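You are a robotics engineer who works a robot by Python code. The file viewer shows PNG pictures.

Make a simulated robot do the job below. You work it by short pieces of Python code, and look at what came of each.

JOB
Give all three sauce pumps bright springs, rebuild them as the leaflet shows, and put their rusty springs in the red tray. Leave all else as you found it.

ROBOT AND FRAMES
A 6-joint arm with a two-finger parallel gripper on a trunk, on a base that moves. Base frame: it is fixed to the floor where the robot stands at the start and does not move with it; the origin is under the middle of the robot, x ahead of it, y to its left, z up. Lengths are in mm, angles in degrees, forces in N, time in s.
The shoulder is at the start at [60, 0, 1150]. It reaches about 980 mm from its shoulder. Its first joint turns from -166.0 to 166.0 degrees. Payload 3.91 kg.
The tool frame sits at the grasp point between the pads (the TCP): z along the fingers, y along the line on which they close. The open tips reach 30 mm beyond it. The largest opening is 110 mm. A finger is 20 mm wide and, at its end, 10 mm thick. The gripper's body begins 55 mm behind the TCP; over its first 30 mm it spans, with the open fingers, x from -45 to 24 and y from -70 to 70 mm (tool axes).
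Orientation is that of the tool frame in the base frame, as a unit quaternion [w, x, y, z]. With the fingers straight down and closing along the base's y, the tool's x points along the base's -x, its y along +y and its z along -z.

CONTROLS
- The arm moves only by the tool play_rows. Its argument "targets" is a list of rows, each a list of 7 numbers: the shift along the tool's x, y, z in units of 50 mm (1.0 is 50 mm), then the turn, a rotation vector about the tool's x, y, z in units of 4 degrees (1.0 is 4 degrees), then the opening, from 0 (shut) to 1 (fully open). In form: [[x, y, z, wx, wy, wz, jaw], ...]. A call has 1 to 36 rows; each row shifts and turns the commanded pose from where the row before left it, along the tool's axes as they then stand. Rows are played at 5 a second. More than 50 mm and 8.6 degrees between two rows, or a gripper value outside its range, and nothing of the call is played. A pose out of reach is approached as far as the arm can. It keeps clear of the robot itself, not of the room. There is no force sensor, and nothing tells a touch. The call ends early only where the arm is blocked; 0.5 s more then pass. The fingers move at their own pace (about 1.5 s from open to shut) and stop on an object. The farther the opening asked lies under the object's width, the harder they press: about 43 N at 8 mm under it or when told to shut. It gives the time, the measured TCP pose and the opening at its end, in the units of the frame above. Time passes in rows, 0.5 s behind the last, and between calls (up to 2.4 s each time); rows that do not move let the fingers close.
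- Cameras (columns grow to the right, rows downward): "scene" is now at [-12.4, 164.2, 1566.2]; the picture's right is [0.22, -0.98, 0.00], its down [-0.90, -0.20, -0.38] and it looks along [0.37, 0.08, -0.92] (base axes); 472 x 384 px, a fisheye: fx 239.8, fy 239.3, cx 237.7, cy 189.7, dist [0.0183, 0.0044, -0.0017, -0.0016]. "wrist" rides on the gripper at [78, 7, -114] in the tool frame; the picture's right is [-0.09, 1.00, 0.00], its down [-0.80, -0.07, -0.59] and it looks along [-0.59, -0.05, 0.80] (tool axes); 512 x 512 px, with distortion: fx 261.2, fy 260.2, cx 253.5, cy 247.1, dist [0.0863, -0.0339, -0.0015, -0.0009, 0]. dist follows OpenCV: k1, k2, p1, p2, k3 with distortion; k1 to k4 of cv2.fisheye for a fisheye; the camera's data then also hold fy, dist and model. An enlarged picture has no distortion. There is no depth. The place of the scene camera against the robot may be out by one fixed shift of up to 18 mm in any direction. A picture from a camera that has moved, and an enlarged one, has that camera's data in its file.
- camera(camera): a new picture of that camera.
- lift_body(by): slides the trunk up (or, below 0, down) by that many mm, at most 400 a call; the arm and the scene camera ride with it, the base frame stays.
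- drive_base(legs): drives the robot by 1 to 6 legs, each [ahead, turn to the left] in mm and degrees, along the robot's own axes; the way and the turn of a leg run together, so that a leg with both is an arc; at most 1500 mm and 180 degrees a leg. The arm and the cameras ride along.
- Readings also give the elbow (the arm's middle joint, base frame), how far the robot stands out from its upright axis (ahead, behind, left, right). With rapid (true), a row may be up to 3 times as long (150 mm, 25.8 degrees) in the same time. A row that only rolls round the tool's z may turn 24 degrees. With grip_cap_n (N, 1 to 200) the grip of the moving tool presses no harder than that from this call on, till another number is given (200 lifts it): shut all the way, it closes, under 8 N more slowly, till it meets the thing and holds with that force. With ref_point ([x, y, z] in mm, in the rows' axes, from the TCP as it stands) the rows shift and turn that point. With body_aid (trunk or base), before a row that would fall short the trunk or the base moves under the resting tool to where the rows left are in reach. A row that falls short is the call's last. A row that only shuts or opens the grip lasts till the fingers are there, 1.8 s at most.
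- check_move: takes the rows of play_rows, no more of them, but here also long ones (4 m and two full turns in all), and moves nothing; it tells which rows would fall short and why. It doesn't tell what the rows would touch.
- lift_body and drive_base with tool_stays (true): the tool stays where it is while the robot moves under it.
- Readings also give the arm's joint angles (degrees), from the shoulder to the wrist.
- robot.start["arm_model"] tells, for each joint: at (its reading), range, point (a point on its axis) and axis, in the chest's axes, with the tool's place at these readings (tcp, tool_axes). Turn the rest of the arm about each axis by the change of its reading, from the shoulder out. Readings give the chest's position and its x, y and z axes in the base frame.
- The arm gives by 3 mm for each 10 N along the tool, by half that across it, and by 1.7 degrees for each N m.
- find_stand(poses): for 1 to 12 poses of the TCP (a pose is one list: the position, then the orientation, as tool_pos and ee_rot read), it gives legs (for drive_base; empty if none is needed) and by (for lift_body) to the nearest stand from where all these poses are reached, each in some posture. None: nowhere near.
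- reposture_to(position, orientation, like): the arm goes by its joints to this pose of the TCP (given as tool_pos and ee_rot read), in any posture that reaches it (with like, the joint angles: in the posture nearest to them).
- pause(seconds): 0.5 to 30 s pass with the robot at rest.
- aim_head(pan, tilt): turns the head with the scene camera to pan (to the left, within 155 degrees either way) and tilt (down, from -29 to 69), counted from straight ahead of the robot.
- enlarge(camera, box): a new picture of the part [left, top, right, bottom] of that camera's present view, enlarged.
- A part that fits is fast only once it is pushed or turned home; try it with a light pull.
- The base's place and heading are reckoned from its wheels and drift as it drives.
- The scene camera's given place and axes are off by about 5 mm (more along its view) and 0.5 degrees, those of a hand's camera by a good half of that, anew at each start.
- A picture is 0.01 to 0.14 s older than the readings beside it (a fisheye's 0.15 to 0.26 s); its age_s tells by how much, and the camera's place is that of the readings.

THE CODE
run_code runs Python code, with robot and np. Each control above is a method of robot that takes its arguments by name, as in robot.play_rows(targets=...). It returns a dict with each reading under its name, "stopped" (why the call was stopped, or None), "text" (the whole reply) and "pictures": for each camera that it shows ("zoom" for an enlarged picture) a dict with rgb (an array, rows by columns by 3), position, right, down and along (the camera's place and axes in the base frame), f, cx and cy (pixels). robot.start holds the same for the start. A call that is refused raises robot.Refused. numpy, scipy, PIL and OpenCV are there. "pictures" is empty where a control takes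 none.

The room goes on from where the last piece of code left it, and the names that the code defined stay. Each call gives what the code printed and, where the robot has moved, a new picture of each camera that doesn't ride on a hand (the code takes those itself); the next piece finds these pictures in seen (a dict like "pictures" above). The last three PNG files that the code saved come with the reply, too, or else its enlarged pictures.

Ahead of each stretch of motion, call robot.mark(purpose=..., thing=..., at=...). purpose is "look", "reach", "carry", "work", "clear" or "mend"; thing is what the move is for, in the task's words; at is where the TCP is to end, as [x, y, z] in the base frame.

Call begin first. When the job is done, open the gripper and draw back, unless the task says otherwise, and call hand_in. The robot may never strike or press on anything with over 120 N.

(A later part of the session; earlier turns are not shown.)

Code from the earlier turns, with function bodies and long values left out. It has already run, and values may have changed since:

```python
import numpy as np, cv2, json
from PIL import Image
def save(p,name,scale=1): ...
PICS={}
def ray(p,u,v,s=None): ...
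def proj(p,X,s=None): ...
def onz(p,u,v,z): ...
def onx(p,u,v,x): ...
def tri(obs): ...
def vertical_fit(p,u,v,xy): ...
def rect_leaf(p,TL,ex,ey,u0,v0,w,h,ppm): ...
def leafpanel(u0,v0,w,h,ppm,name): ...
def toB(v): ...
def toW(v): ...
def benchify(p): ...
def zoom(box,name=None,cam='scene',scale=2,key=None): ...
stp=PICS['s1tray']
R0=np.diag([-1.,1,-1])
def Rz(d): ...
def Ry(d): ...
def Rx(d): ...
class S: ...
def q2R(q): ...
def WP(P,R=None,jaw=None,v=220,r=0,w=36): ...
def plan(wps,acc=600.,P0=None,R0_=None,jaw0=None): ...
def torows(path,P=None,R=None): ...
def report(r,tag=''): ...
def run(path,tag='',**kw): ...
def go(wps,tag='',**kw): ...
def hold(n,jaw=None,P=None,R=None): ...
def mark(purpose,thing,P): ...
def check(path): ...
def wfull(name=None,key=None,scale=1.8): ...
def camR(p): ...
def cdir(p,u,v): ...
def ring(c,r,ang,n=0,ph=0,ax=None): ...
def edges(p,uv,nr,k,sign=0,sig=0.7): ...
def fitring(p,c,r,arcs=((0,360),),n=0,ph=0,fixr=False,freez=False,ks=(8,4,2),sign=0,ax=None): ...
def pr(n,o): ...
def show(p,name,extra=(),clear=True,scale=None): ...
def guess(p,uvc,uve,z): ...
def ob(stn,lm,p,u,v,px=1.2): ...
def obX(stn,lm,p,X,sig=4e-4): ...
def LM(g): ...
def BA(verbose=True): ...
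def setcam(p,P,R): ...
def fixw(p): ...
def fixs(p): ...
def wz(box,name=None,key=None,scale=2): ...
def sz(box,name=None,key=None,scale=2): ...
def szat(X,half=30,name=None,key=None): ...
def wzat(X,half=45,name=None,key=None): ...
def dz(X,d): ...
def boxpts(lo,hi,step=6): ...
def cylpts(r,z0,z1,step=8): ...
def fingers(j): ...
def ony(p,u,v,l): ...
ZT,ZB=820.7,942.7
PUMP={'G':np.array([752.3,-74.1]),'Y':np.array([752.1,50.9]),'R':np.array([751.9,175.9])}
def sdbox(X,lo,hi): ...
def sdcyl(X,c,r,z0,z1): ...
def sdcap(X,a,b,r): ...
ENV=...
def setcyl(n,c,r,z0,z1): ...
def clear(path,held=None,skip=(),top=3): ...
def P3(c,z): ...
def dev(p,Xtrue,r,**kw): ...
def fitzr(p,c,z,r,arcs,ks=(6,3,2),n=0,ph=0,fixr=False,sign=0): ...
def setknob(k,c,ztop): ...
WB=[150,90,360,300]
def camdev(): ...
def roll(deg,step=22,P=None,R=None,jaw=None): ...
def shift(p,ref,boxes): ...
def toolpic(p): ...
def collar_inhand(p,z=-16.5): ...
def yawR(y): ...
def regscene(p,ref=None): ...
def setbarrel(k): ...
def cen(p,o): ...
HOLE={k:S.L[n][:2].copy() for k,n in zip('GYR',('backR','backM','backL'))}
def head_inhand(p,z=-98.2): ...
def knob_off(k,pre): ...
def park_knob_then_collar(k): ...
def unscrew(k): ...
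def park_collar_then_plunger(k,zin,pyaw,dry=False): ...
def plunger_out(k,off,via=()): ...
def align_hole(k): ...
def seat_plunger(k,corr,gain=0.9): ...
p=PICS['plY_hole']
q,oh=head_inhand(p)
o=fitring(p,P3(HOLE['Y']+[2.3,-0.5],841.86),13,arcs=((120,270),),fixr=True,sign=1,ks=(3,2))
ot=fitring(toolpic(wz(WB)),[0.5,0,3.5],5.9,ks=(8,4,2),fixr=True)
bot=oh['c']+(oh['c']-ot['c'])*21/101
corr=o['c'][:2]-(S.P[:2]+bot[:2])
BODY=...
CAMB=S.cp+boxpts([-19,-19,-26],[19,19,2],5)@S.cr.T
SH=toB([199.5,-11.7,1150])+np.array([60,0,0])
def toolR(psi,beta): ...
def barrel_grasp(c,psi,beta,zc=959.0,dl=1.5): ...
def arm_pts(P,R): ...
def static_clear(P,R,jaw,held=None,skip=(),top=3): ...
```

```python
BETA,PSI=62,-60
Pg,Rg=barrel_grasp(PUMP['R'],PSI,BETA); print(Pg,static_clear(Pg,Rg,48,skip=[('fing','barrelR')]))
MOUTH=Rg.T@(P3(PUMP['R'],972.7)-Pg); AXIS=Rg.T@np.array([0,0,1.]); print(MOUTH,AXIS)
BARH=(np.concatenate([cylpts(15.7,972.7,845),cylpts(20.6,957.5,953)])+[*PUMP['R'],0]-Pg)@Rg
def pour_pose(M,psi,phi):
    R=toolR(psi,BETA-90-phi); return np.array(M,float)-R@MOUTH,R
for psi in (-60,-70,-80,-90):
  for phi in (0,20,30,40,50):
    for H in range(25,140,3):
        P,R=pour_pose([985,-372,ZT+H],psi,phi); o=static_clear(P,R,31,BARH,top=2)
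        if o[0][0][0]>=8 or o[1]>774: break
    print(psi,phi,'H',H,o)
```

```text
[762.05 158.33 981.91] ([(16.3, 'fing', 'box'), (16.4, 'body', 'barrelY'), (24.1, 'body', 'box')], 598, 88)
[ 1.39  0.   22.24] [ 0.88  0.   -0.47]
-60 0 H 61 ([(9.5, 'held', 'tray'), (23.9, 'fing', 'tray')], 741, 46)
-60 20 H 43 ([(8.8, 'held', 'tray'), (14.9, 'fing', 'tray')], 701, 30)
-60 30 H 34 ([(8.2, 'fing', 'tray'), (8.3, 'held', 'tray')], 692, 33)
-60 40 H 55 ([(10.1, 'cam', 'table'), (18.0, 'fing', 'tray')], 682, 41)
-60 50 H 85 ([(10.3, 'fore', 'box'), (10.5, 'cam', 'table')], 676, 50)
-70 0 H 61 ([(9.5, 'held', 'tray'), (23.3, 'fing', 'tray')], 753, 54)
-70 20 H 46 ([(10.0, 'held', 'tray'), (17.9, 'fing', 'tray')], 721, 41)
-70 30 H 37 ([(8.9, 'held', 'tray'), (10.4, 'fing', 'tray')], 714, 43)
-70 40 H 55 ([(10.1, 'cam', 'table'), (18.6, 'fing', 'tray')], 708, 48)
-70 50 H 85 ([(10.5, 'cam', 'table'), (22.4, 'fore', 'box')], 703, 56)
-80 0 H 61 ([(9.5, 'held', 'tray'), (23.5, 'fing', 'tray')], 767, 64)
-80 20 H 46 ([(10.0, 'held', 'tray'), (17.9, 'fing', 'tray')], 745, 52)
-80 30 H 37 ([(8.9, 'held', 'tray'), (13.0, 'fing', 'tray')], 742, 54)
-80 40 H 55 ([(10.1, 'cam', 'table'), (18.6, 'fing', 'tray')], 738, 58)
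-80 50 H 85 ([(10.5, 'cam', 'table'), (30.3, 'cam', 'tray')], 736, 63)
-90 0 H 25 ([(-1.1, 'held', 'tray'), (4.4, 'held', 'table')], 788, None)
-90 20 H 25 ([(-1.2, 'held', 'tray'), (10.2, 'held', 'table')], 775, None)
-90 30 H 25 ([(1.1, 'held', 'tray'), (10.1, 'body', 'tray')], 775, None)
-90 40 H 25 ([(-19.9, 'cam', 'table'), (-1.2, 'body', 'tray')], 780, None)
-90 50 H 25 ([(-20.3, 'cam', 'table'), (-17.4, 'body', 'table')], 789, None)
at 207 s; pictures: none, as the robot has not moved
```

```python
k='R'; c=PUMP[k]
Pg,Rg=barrel_grasp(c,PSI,BETA,zc=959.5)
h0=S.P.copy(); sv=(S.P,S.R,S.jaw); S.jaw=36
path=plan([WP(P3(h0,1020),v=180,r=40),WP([765,230,1075],toolR(-50,42),jaw=50,r=50,w=40),WP(Pg+[0,0,28],Rg,r=12,w=40),WP(Pg,v=60)]); clear(path,top=5); S.P,S.R,S.jaw=sv
def carry_to_tray(M,psi,phi=0):
    Pp,Rp=pour_pose(M,psi,phi)
    return [WP([830,-120,1105],toolR(-64,20),r=80,w=38),WP(Pp+[-10,15,70],toolR(psi,BETA-90-phi+14),r=40,w=38),WP(Pp,Rp,v=120,w=30)]
p2=plan([WP(Pg+[0,0,140],r=10)]+carry_to_tray([985,-375,ZT+64],-70)+[WP(*pour_pose([985,-375,ZT+55],-70,40))],P0=Pg,R0_=Rg,jaw0=0)
sub=path[::2]+[path[-1]]+p2[::2]+[p2[-1]]; print(len(sub)); check(sub)
```

```text
rows 17 clear: [(('fing', 'barrelR'), np.float64(4.9), 16), (('fing', 'rodY'), np.float64(11.2), 1), (('fing', 'box'), np.float64(16.8), 16), (('body', 'barrelY'), np.float64(16.9), 16), (('body', 'box'), np.float64(24.6), 16)]
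25
25 every row is in reach
at 207 s; pictures: scene
```

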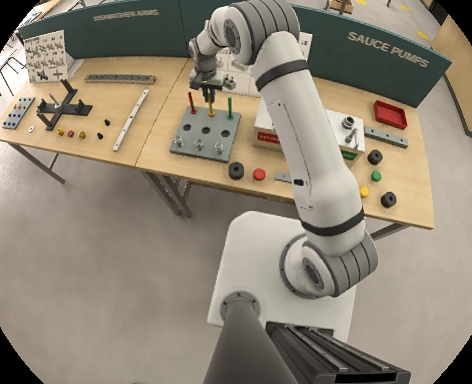

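```python
mark('clear','yellow plunger',S.P); run(hold(1,36),'release')
mark('reach','barrel of the ketchup pump',Pg)
run(path,'atBarrel'); print(camdev())
p=wz(WB,None,'barR_open')
o=fitring(p,P3(c,972.7),13.8,sign=1,ks=(12,6,3),fixr=True,freez=True); pr('bore',o); show(p,'a.png')
ps=regscene(szat(P3(c,975),28,'b.png','s_barR_open')); print(ps['reg'])
```

```text
release t=207.3 cmd=[760.68 421.09 943.7 ] err=[-0.75  0.12  0.7 ] rot=[0.   0.   0.25] grip=35.5 J=[-38.5, 52.1, 0.0, 79.3, 0.0, 48.6, 38.5] chestz=1149.3 stopped=None
atBarrel t=211.1 cmd=[762.05 158.33 982.41] err=[-0.3   1.52 -0.21] rot=[-0.17 -0.12  0.18] grip=49.5 J=[1.7, 53.8, 0.0, 90.0, 48.9, 84.0, 30.3] chestz=1149.4 stopped=None
[1.2  2.2  1.03]
bore [753.21 174.89 972.52] r=13.80 ph=0.0 med=0.07 ok=0.99
(array([-0.2,  2.2]), 4)
at 211 s; pictures: scene, a.png, b.png
```

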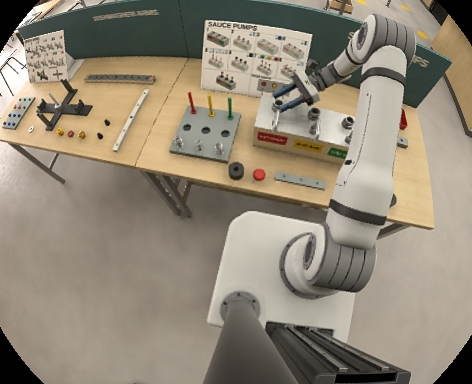

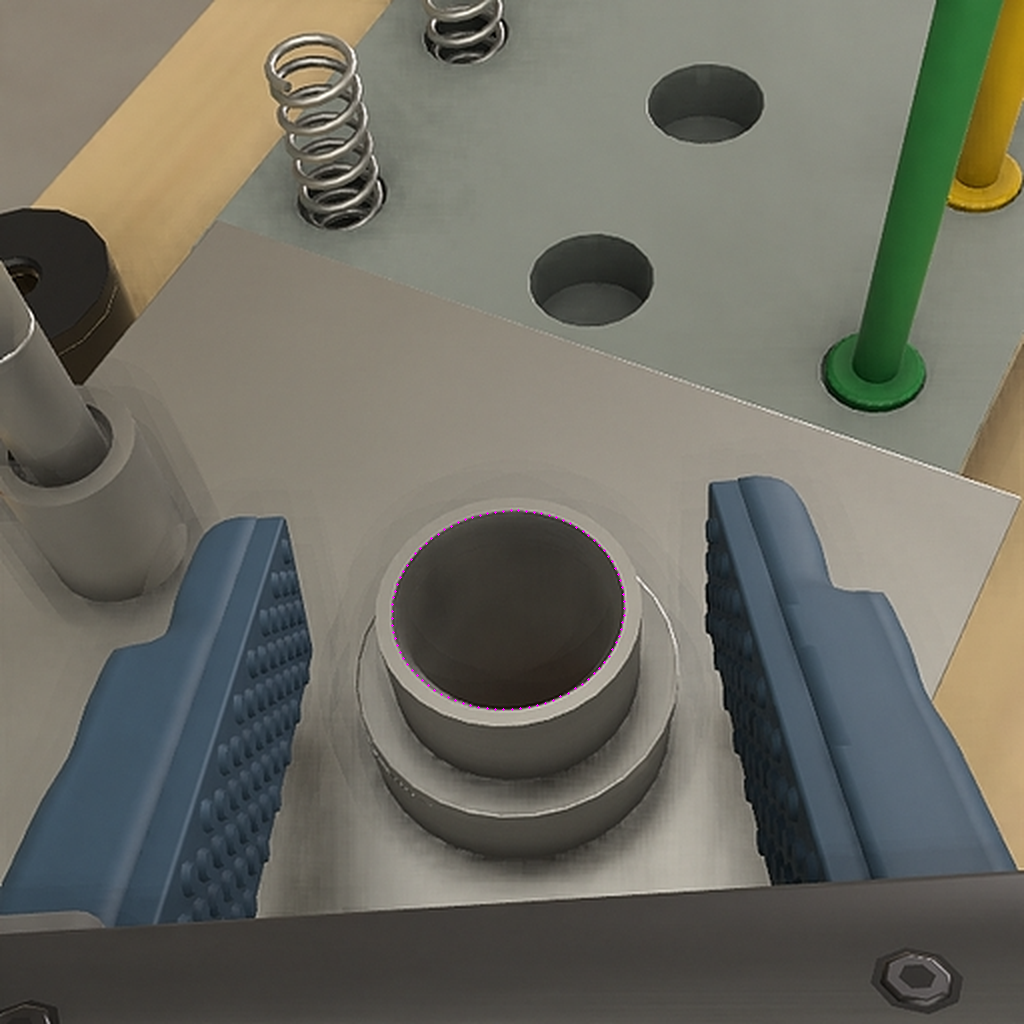

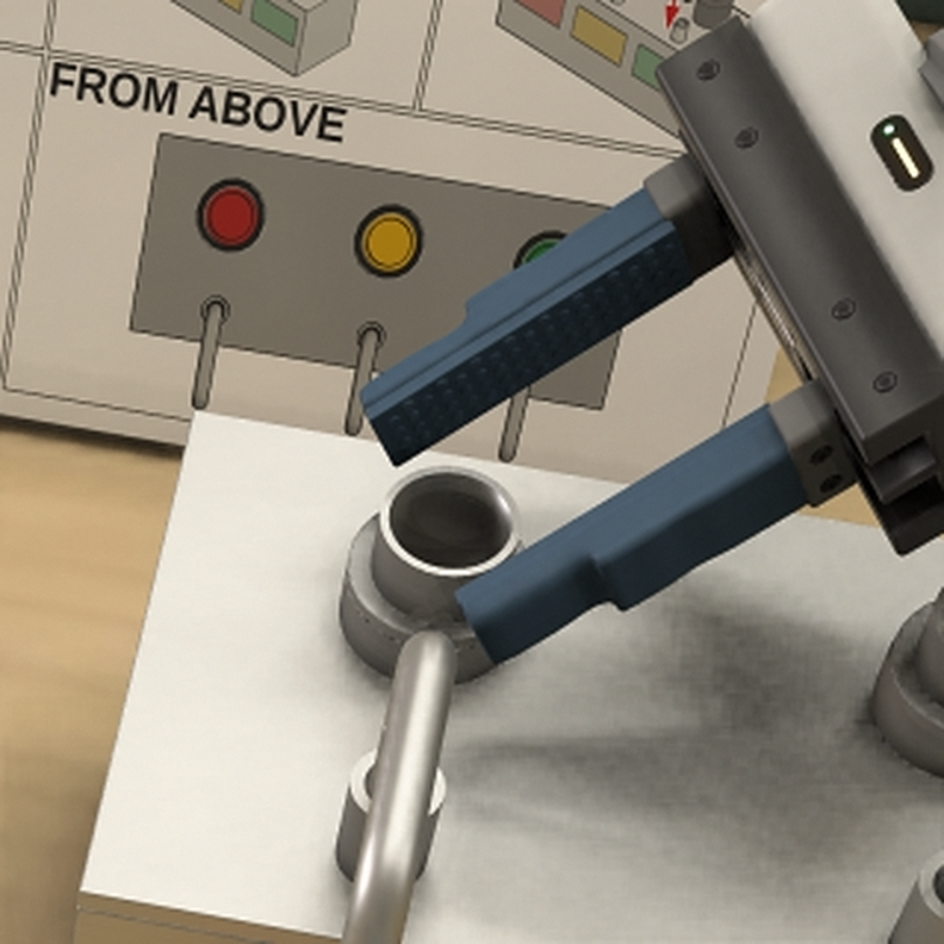

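```python
def barrel_inhand(p):
    """mouth centre of the held barrel in tool axes"""
    q=dict(p); q['draw']=[]; Rr=toolR(0,BETA); q['position']=Rr@S.cp; q['right'],q['down'],q['along']=(Rr@S.cr).T
    o=fitring(q,Rr@MOUTH,13.8,sign=1,ks=(12,6,3),fixr=True,freez=True)
    f=fitring(q,o['c']-[0,0,15.2],20.5,arcs=((-60,60),),ks=(5,2),fixr=True,sign=-1)
    print('mouth (tool)',Rr.T@o['c'],'med %.2f'%o['rms'],'flange-mouth',f['c']-o['c']); return q,Rr.T@o['c'],f['c']-o['c']
P1=S.P+[1.0,-0.8,-0.3]
run([(P1,S.R,S.jaw)]+hold(1,0,P1),'gripBarrel'); GB={'R':S.P.copy()}
p=wz(WB,None,'barR_grip'); q,m0,f0=barrel_inhand(p)
mark('carry','barrel of the ketchup pump',S.P+[0,0,10])
go([WP(S.P+[0,0,10],v=20)],'ease'); print(camdev())
p=wz(WB); q,m1,f1=barrel_inhand(p); show(q,'a.png')
ps=regscene(szat(P3(c,975),28,'b.png'))
```

```text
gripBarrel t=212.2 cmd=[763.05 157.53 982.11] err=[-0.41 -0.68  0.29] rot=[-0.17 -0.12  0.18] grip=31.4 J=[1.9, 53.9, 0.0, 89.7, 48.8, 84.1, 30.4] chestz=1149.4 stopped=None
mouth (tool) [ 1.07 -0.02 23.01] med 0.19 flange-mouth [  0.16   0.02 -15.2 ]
ease t=213.2 cmd=[763.05 157.53 992.11] err=[ 0.46  0.78 -0.51] rot=[-0.12 -0.03  0.21] grip=31.4 J=[1.9, 53.0, 0.0, 89.8, 48.7, 84.7, 31.0] chestz=1149.3 stopped=None
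[ 1.45 -0.34  0.13]
mouth (tool) [ 1.07 -0.01 23.01] med 0.16 flange-mouth [  0.17  -0.04 -15.2 ]
at 213 s; pictures: scene, a.png, b.png
```

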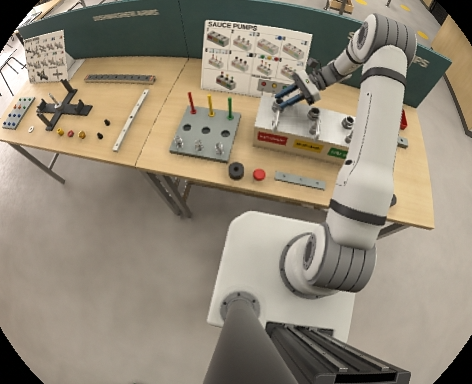

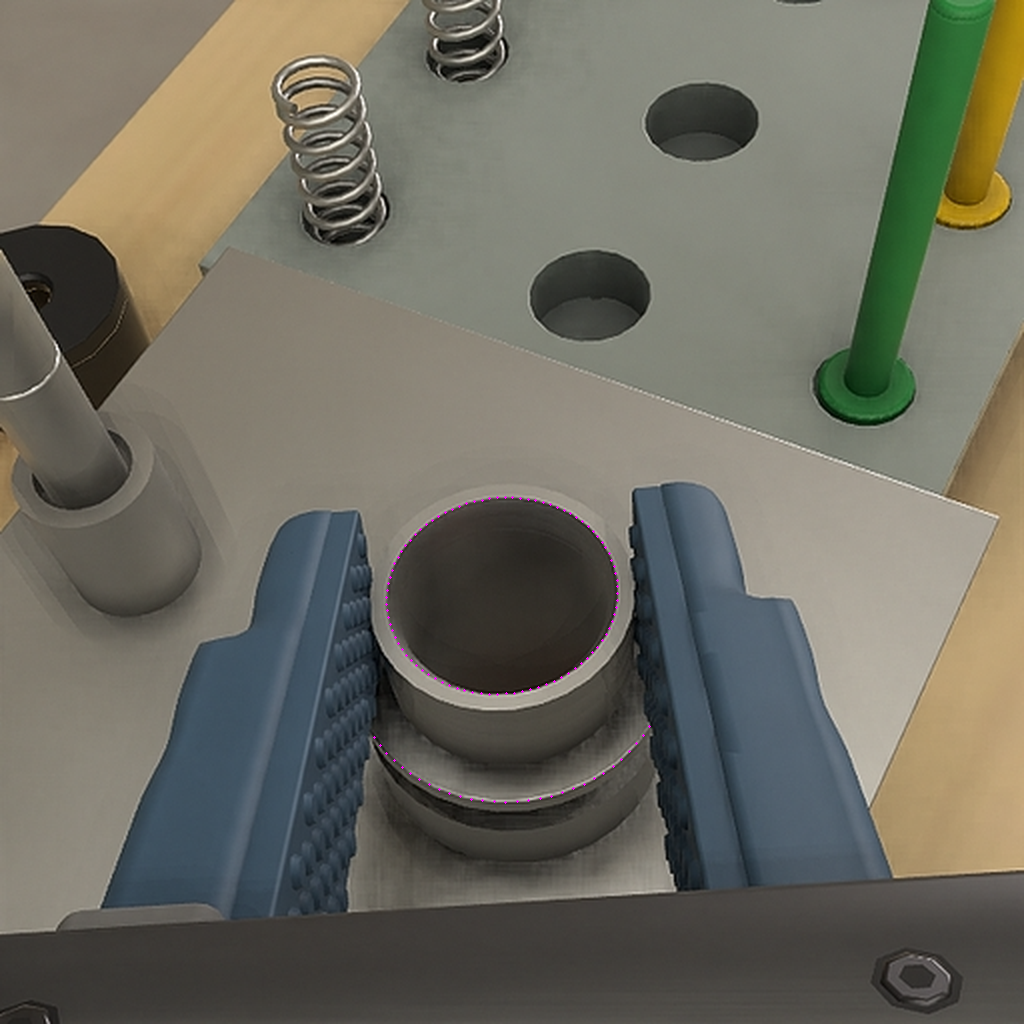

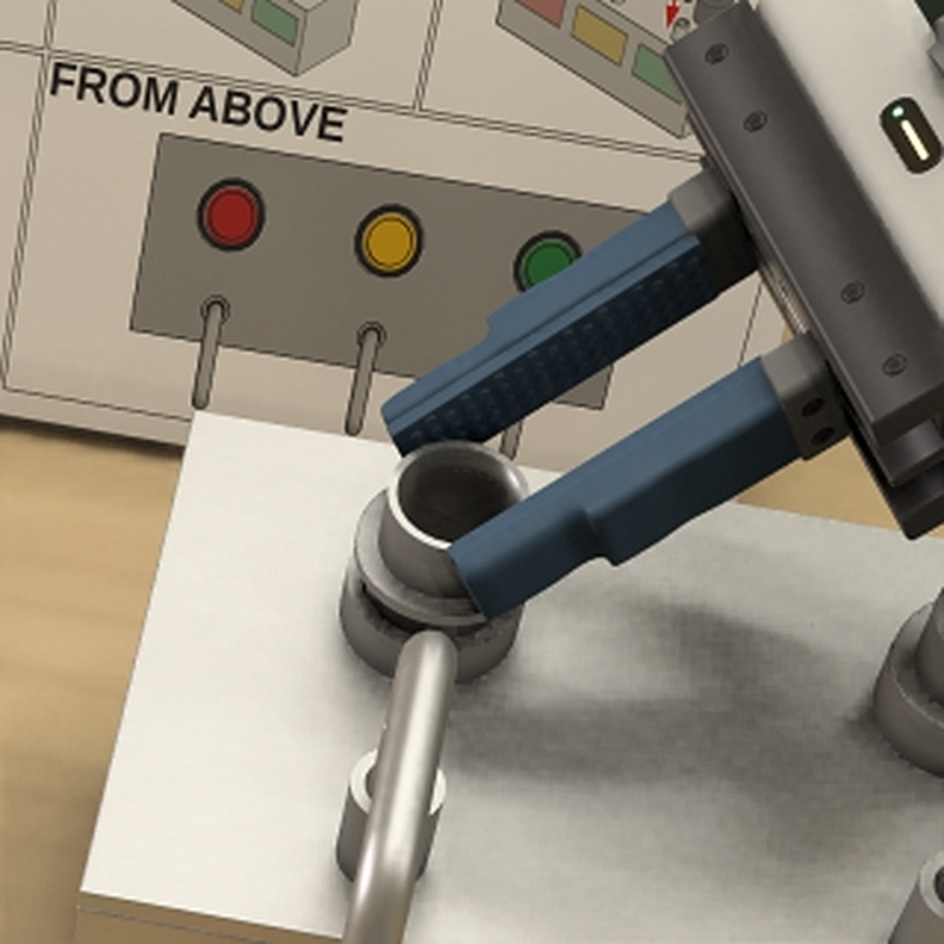

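```python
mark('carry','barrel of the ketchup pump',GB['R']+[0,0,132])
go([WP(GB['R']+[0,0,132],v=90)],'out'); print(camdev())
p=wz([150,130,360,340],None,'barR_up'); q,m1,f1=barrel_inhand(p); show(q,'a.png')
ps=regscene(szat(P3(c,1020),42,'b.png','s_barR_up')); print(ps['reg'])
```

```text
out t=215.2 cmd=[ 763.05  157.53 1114.11] err=[ 0.85 -0.98  0.49] rot=[0.03 0.07 0.14] grip=31.4 J=[2.1, 41.2, 0.0, 89.8, 48.5, 92.6, 39.7] chestz=1149.3 stopped=None
[ 1.19 -0.59  0.73]
mouth (tool) [ 1.02  0.02 23.07] med 0.18 flange-mouth [  0.14   0.1  -15.2 ]
(array([-0.1 ,  0.75]), 6)
at 215 s; pictures: scene, a.png, b.png
```

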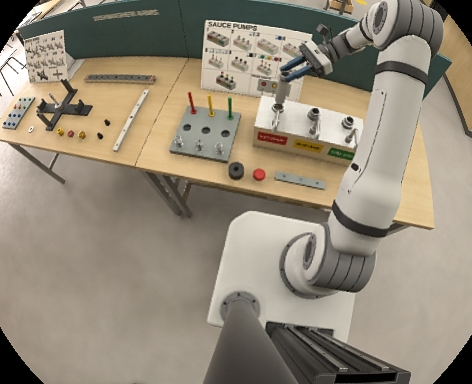

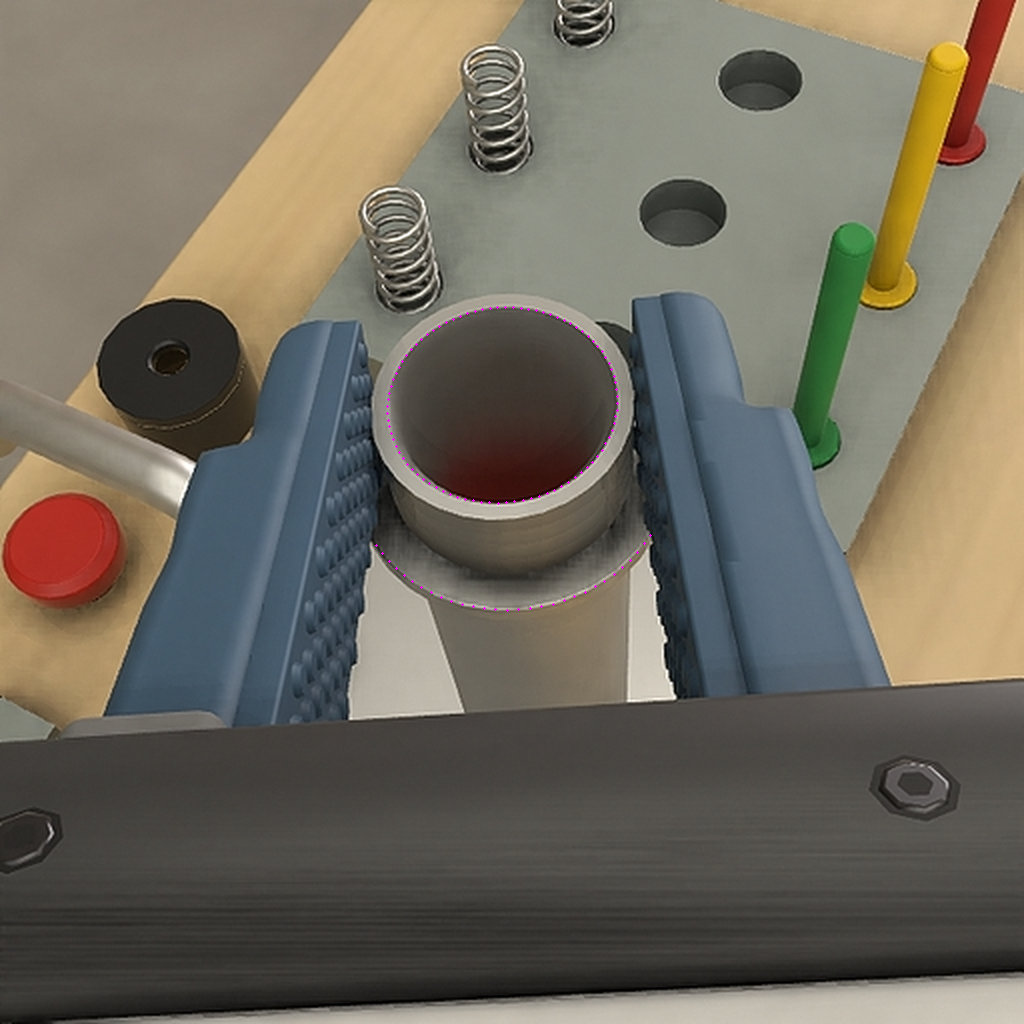

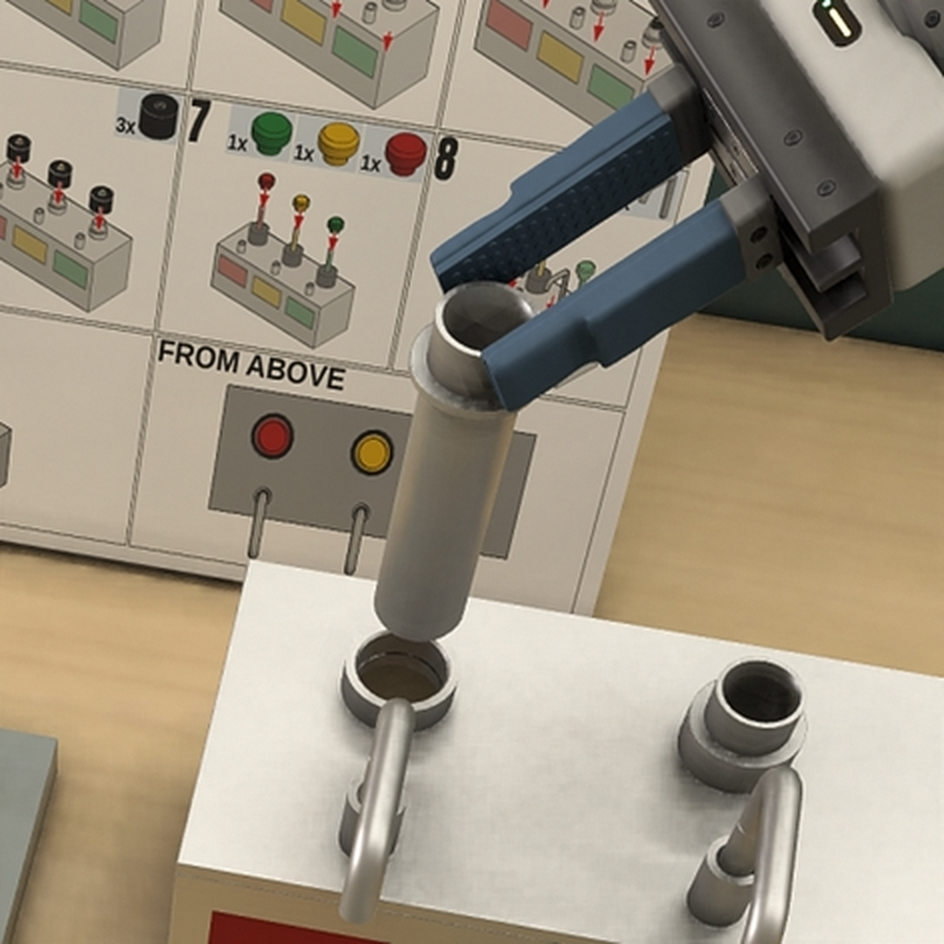

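```python
print('bottom',fitzr(ps,c,980,15.7,((110,250),),ks=(8,4,2)))
print('bottom',fitzr(ps,c,980,15.7,((110,250),),ks=(8,4,2),fixr=True))
print('boss in',fitzr(ps,c,953,17,((100,160),(200,270)),ks=(4,2),sign=1))
pr('boss',fitring(ps,P3(c,953.5),17.2,arcs=((40,160),(205,320)),ks=(3,2),sign=1))
show(ps,'a.png')
del ENV['barrelR']; setcyl('bossR',c,20.6,ZB,954)
M0=np.array([1005,-378,ZT+66]); PSP=-70
Pp,Rp=pour_pose(M0,PSP,0)
path=plan([WP([800,80,1125],toolR(-61,56),r=50,w=38),WP([900,-220,1075],toolR(-66,10),r=90,w=38),WP(Pp+[-4,8,45],toolR(PSP,BETA-90+12),r=35,w=38),WP(Pp,Rp,v=110,w=30)]); clear(path,(BARH,31),top=5); check(path)
```

```text
bottom (array([984.97,  16.28]), np.float64(0.3203547509261783), np.float64(0.9571428571428572))
bottom (array([984.26,  15.7 ]), np.float64(0.4875054228366889), np.float64(0.9571428571428572))
boss in (array([954.9 ,  17.23]), np.float64(0.0690211635243618), np.float64(1.0))
boss [752.4  176.01 953.5 ] r=16.84 ph=0.0 med=0.25 ok=1.00
rows 18 clear: [(('held', 'tray'), np.float64(14.5), 17), (('fing', 'tray'), np.float64(19.3), 17), (('held', 'bossR'), np.float64(24.0), 0), (('held', 'barrelY'), np.float64(24.1), 2), (('held', 'box'), np.float64(33.6), 3)]
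18 would fall short: row 15 (row 15: the arm is stretched; short by 33.0 mm and 4.0 degrees; another posture of the arm reaches the last pose; with body_aid the robot looks for a place from which the rows are in reach)
at 215 s; pictures: scene, a.png
```

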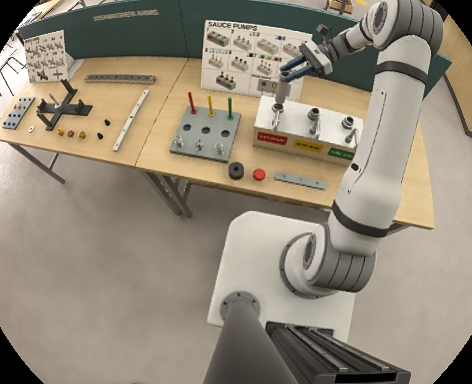

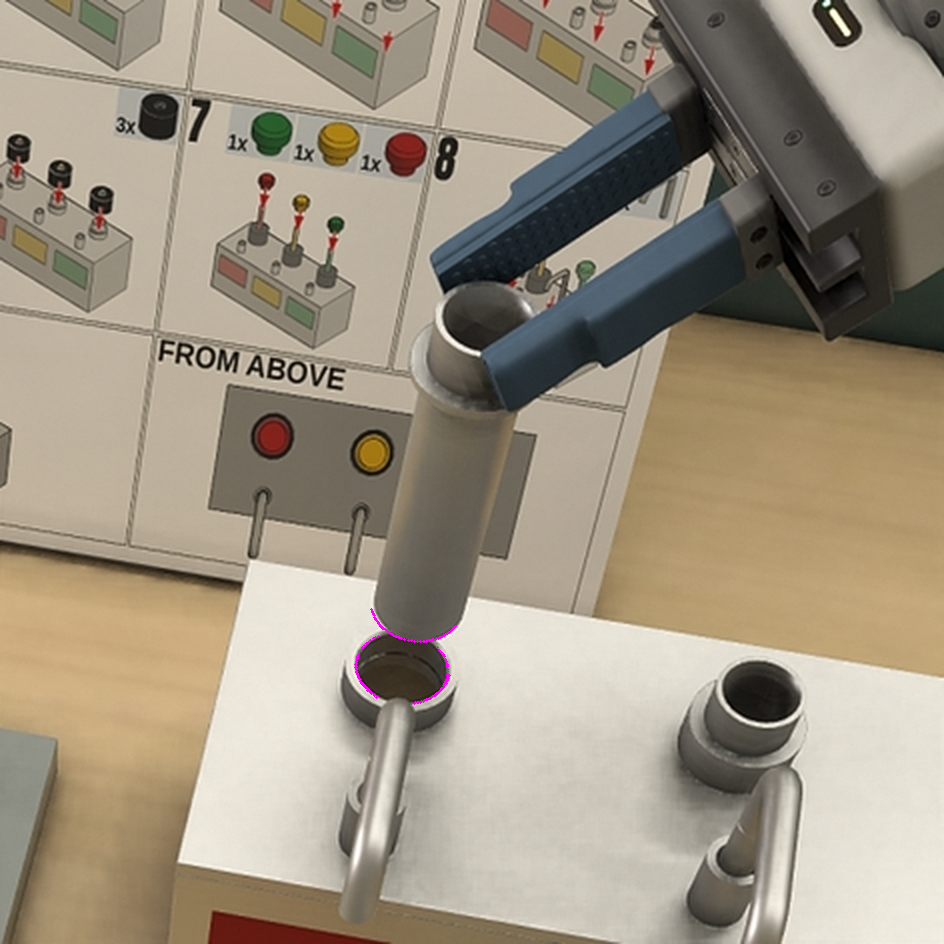

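```python
BARH=(np.concatenate([cylpts(16,972.7,852),cylpts(20.6,957.5,954)])+[*PUMP['R'],0]-barrel_grasp(PUMP['R'],PSI,BETA,959.5)[0])@Rg
MOUTH=np.array([1.05,0,23.0])
def pourWP(a_,l_,H,phi,psi=-70,**kw): return WP(*pour_pose([a_,l_,ZT+H],psi,phi),**kw)
Pp,Rp=pour_pose([985,-355,ZT+66],PSP,0)
wps=[WP([800,80,1125],toolR(-61,56),r=50,w=38),WP([890,-200,1065],toolR(-66,10),r=90,w=38),WP(Pp+[-25,35,45],toolR(PSP,BETA-90+12),r=35,w=38),WP(Pp,Rp,v=110,w=30,r=10),pourWP(998,-378,48,20,w=20,v=60)]
path=plan(wps); clear(path,(BARH,31),top=5); check(path)
print([arm_pts(P,R)[1].round() for P,R,j in path])
for args in ((998,-378,48,20),(1000,-380,40,30),(1000,-380,44,35),(1000,-380,56,40)):
    w_=pourWP(*args); print(args,static_clear(w_['P'],w_['R'],31,BARH))
```

```text
rows 22 clear: [(('held', 'tray'), np.float64(9.5), 21), (('fing', 'tray'), np.float64(12.8), 21), (('held', 'barrelY'), np.float64(26.3), 2), (('held', 'bossR'), np.float64(30.5), 0), (('held', 'table'), np.float64(33.4), 21)]
22 every row is in reach
[np.float64(606.0), np.float64(623.0), np.float64(639.0), np.float64(651.0), np.float64(662.0), np.float64(672.0), np.float64(681.0), np.float64(690.0), np.float64(698.0), np.float64(705.0), np.float64(712.0), np.float64(719.0), np.float64(728.0), np.float64(734.0), np.float64(738.0), np.float64(742.0), np.float64(744.0), np.float64(740.0), np.float64(737.0), np.float64(735.0), np.float64(734.0), np.float64(734.0)]
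(998, -378, 48, 20) ([(9.5, 'held', 'tray'), (12.8, 'fing', 'tray'), (33.4, 'held', 'table')], 734, 42)
(1000, -380, 40, 30) ([(7.5, 'held', 'tray'), (10.0, 'fing', 'tray'), (25.2, 'body', 'tray')], 729, 43)
(1000, -380, 44, 35) ([(11.3, 'fing', 'tray'), (13.6, 'held', 'tray'), (14.5, 'cam', 'table')], 727, 45)
(1000, -380, 56, 40) ([(11.0, 'cam', 'table'), (13.0, 'fing', 'tray'), (16.7, 'held', 'tray')], 723, 48)
at 215 s; pictures: scene
```

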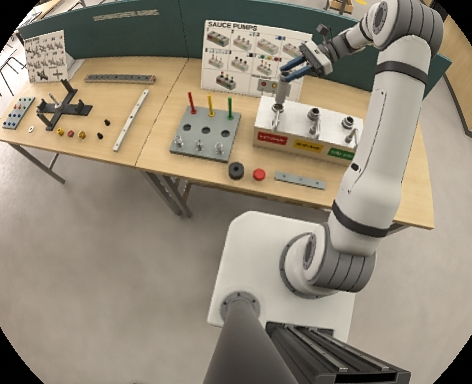

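```python
path=plan(wps[:4]); mark('carry','barrel with the rusty spring',path[-1][0])
run(path,'level'); print(camdev())
p=wz(WB,None); q,m1,f1=barrel_inhand(p)
wfull('a.png')
ps=szat([985,-355,880],36,'b.png')
```

```text
level t=219.2 cmd=[ 981.62 -345.72  907.5 ] err=[3.19 1.45 0.4 ] rot=[ 0.07 -0.07  0.26] grip=31.1 J=[21.8, 74.7, 0.0, 41.5, -28.2, 47.8, 64.5] chestz=1149.3 stopped=None
[2.95 0.11 1.18]
mouth (tool) [-0.27 -0.25 23.8 ] med 0.96 flange-mouth [  0.09   0.22 -15.2 ]
at 219 s; pictures: scene, a.png, b.png
```

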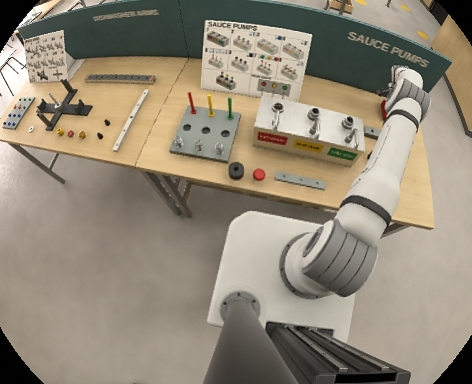

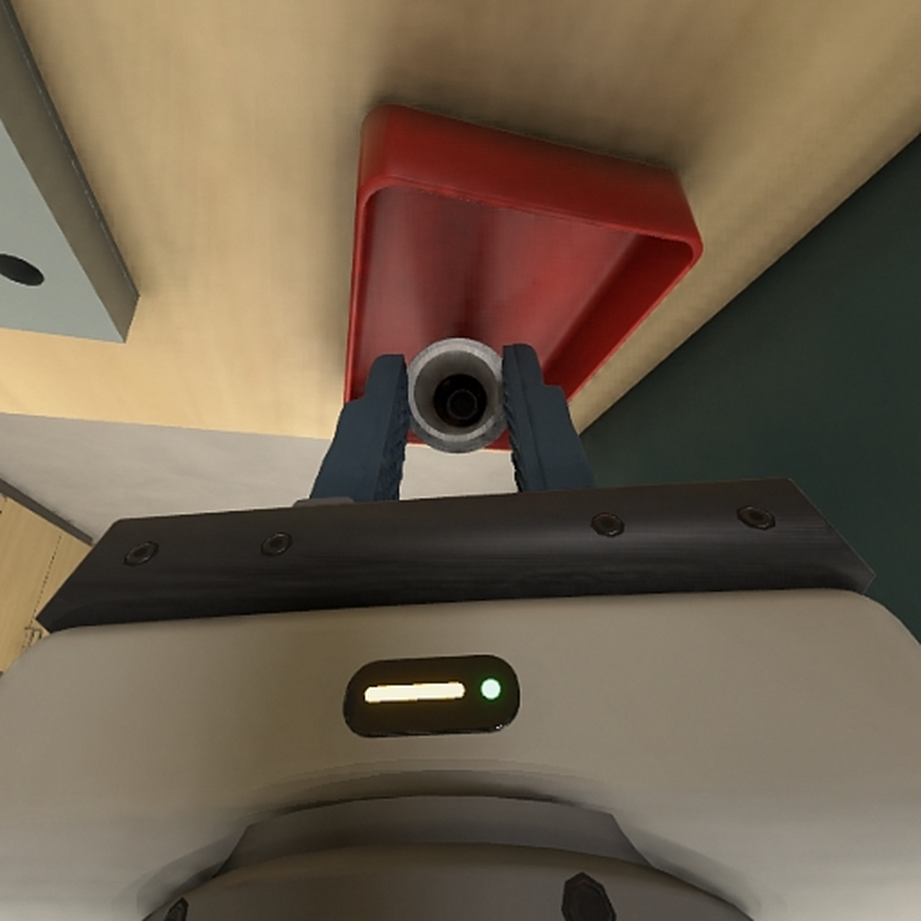

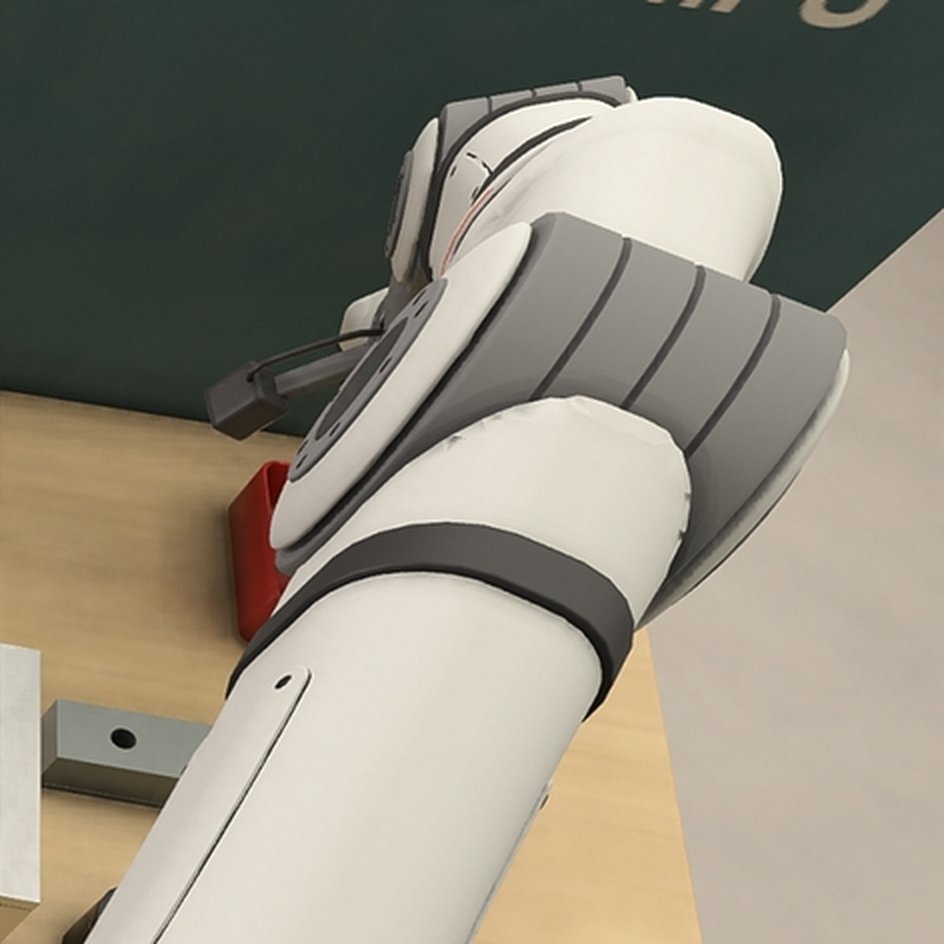

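```python
p=wz([205,165,305,265],None,'barR_piv'); im=(255*(p['rgb']/255.)**0.55).astype(np.uint8); Image.fromarray(im).resize((1024,1024),Image.LANCZOS).save('a.png')
pt=wz([170,40,410,280],None,'tray_piv')
def rect(lo,hi,z): return np.concatenate([np.linspace([lo[0],lo[1],z],[hi[0],lo[1],z],40),np.linspace([hi[0],lo[1],z],[hi[0],hi[1],z],40),np.linspace([hi[0],hi[1],z],[lo[0],hi[1],z],40),np.linspace([lo[0],hi[1],z],[lo[0],lo[1],z],40)])
show(pt,'b.png',[rect((932,-425),(1041,-268),856.5),rect((932,-425),(1041,-268),ZT)])
sz([355,85,425,155],'c.png')
```

```text
at 219 s; pictures: a.png, b.png, c.png
```

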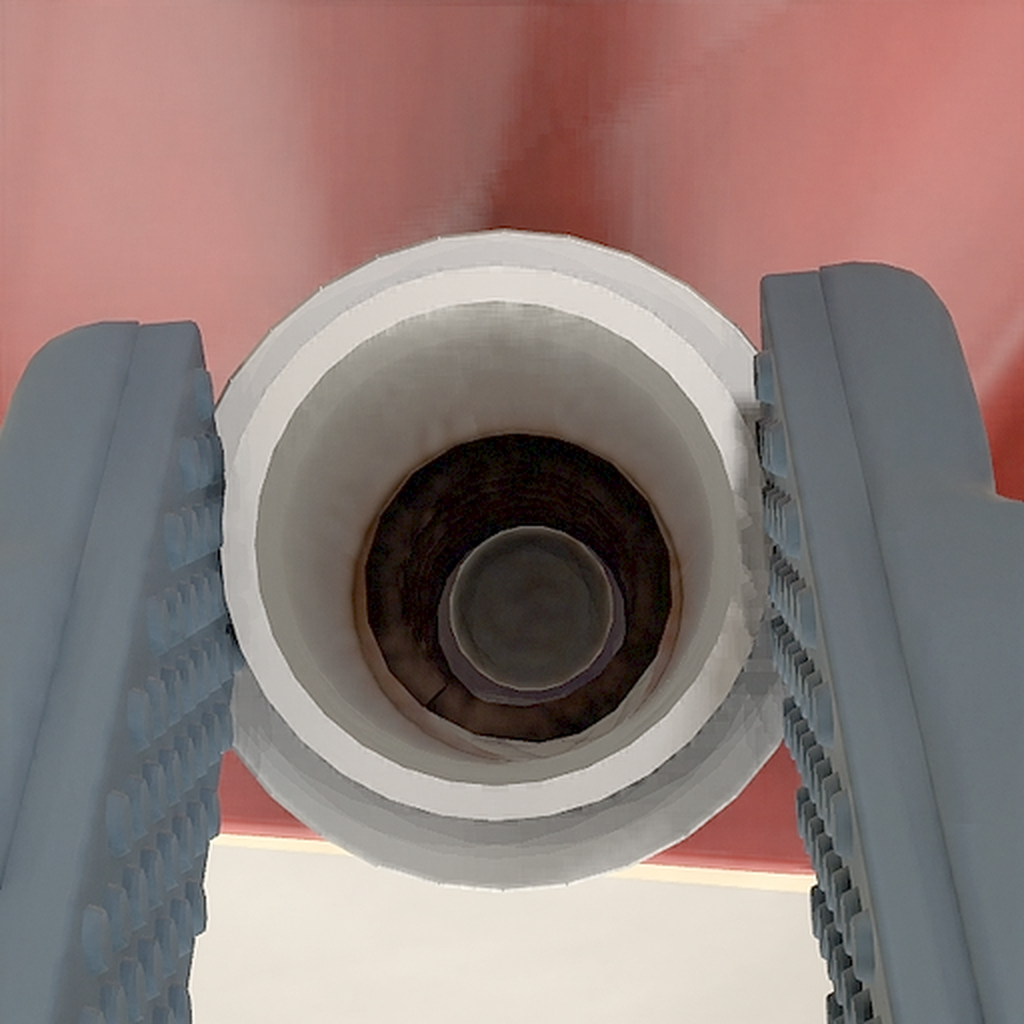

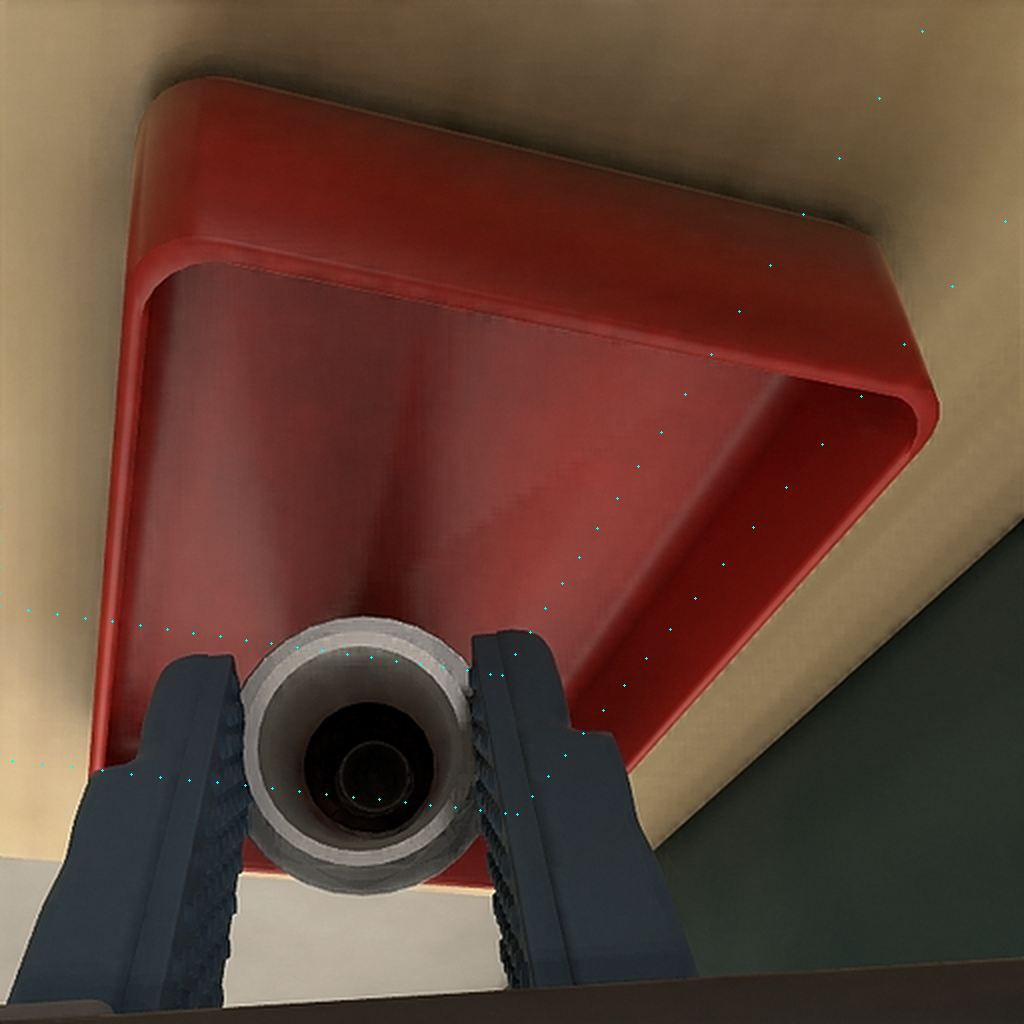

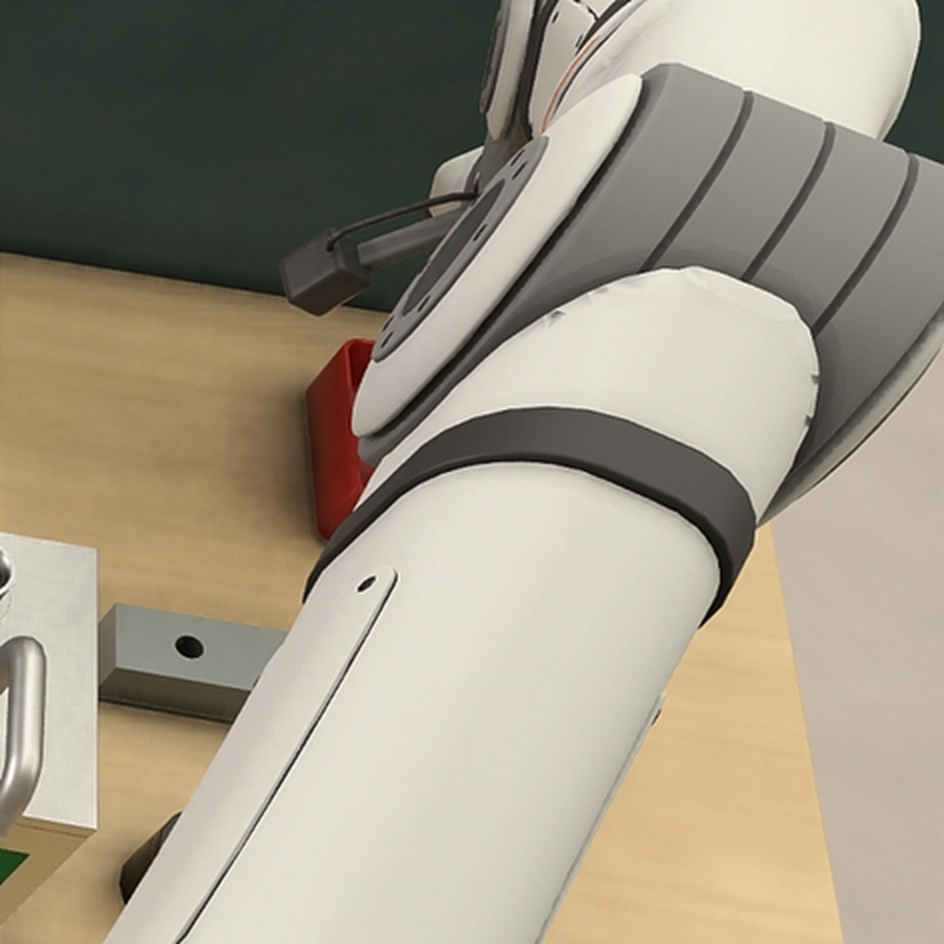

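```python
ps=sz([355,85,425,155],None,'s_traymoved'); regscene(ps); print(ps['reg'])
print('scene: left wall foot front',onz(ps,320,538,ZT),'foot back',onz(ps,306,390,ZT),'top back-left',onz(ps,352,339,856.5))
print('before:',onz(stp,232,550,ZT),onz(stp,226,400,ZT),onz(stp,270,352,856.5))
for n,(u,v,z) in dict(leftfoot1=(260,85,ZT),leftfoot2=(830,221,ZT),lefttop1=(250,243,856.5),lefttop2=(890,382,856.5),fronttop1=(124,330,856.5),fronttop2=(90,760,856.5),backtop1=(925,448,856.5),backtop2=(635,772,856.5),righttop1=(250,875,856.5),righttop2=(488,889,856.5)).items(): print(n,onz(pt,u,v,z))
# barrel axis in the tool: fit mouth and flange rings for a range of angles
def barrel_pose(p,b0,verbose=True):
    best=[]
    for b in b0:
        q=dict(p); q['draw']=[]; Rr=toolR(0,b); q['position']=Rr@S.cp; q['right'],q['down'],q['along']=(Rr@S.cr).T
        o=fitring(q,Rr@S.m,13.8,sign=1,ks=(12,6,3),fixr=True,freez=True)
        f=fitring(q,o['c']-[0,0,15.2],20.5,arcs=((-50,50),),ks=(10,4,2),fixr=True)
        print(b,'mouth',Rr.T@o['c'],'med %.2f'%o['rms'],'flange-mouth',f['c']-o['c'],'%.2f'%f['rms'])
    return q
S.m=np.array([-2,0,22.])
q=barrel_pose(p,(26,30,34,38)); show(q,'a.png')
```

```text
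(array([0.25, 0.65]), 6)
scene: left wall foot front [ 956.98 -315.49  820.7 ] foot back [1059.28 -312.53  820.7 ] top back-left [1058.05 -313.17  856.5 ]
before: [ 938.12 -271.03  820.7 ] [1041.67 -270.49  820.7 ] [1038.56 -271.43  856.5 ]
leftfoot1 [ 963.71 -314.41  820.7 ]
leftfoot2 [1045.44 -312.27  820.7 ]
lefttop1 [ 961.85 -310.56  856.5 ]
lefttop2 [1043.12 -309.47  856.5 ]
fronttop1 [ 949.71 -324.74  856.5 ]
fronttop2 [ 951.9  -421.59  856.5 ]
backtop1 [1055.23 -317.62  856.5 ]
backtop2 [1057.63 -403.76  856.5 ]
righttop1 [ 990.95 -465.4   856.5 ]
righttop2 [1048.92 -462.08  856.5 ]
26 mouth [-1.43  0.11 20.64] med 0.25 flange-mouth [ -0.92  -0.62 -15.2 ] 0.64
30 mouth [-1.46  0.09 20.86] med 0.25 flange-mouth [  1.37  -0.03 -15.2 ] 0.42
34 mouth [-1.31  0.11 20.76] med 0.23 flange-mouth [  0.24  -0.02 -15.2 ] 0.53
38 mouth [-0.93  0.14 20.27] med 0.25 flange-mouth [ -0.87  -0.06 -15.2 ] 0.39
at 219 s; pictures: a.png
```

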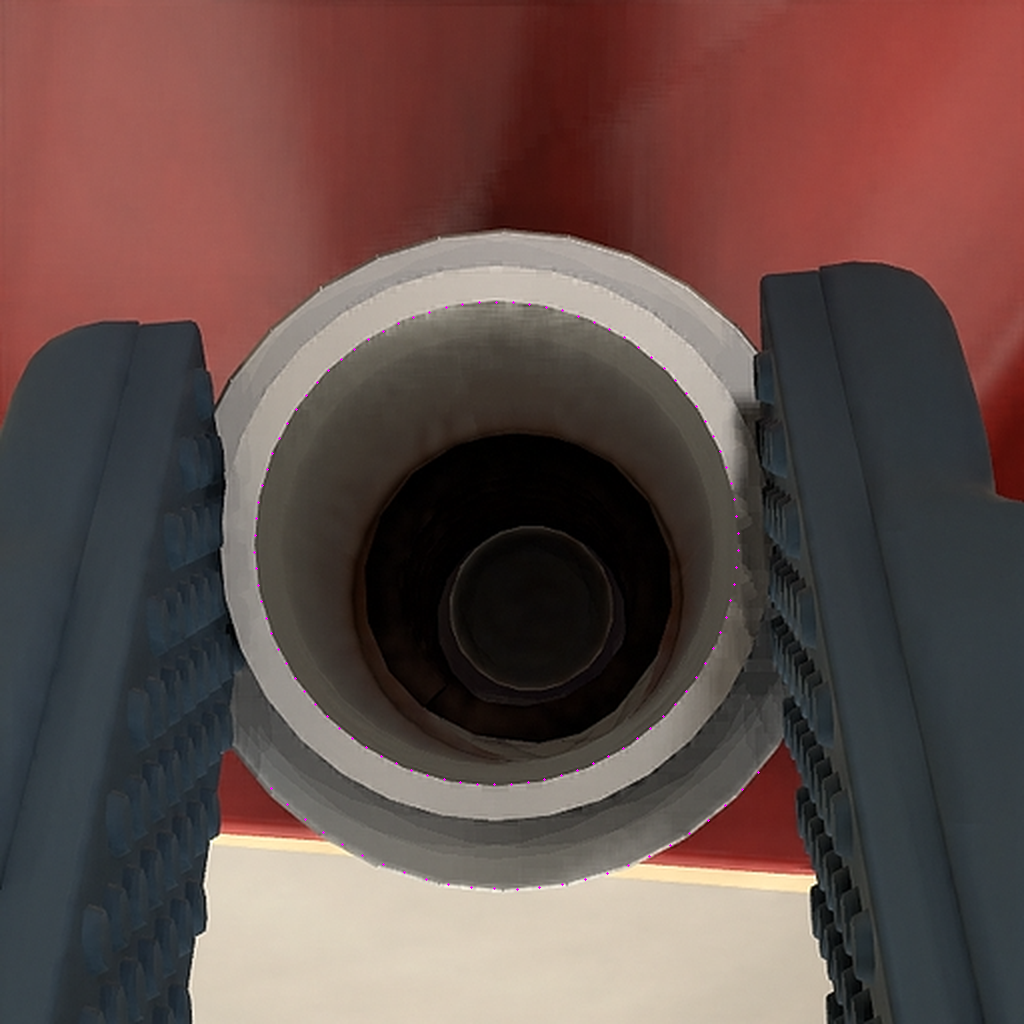

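```python
TRAY=np.array([19.5,-42.0])
ENV['tray']=lambda X:np.maximum(sdbox(X-[*TRAY,0],[932,-425,ZT],[1041,-268,856.5]),-sdbox(X-[*TRAY,0],[935,-422,ZT+3],[1038,-271,1000]))
P1=S.P+[-8,14,115]
path=plan([WP(P1,v=70)]); check(path)
mark('mend','barrel with the rusty spring',P1)
run(path,'liftout'); print(camdev())
p=wz([205,165,305,265],None,'barR_hang'); save(p,'a.png',2)
wfull('b.png'); sz([350,50,430,130],'c.png')
```

```text
9 every row is in reach
liftout t=221.3 cmd=[ 973.62 -331.72 1022.5 ] err=[1.55 0.68 0.3 ] rot=[0.15 0.01 0.16] grip=30.6 J=[21.1, 62.4, 0.0, 48.5, -26.1, 52.9, 61.8] chestz=1149.3 stopped=None
[0.54 0.33 2.48]
at 221 s; pictures: scene, a.png, b.png, c.png
```

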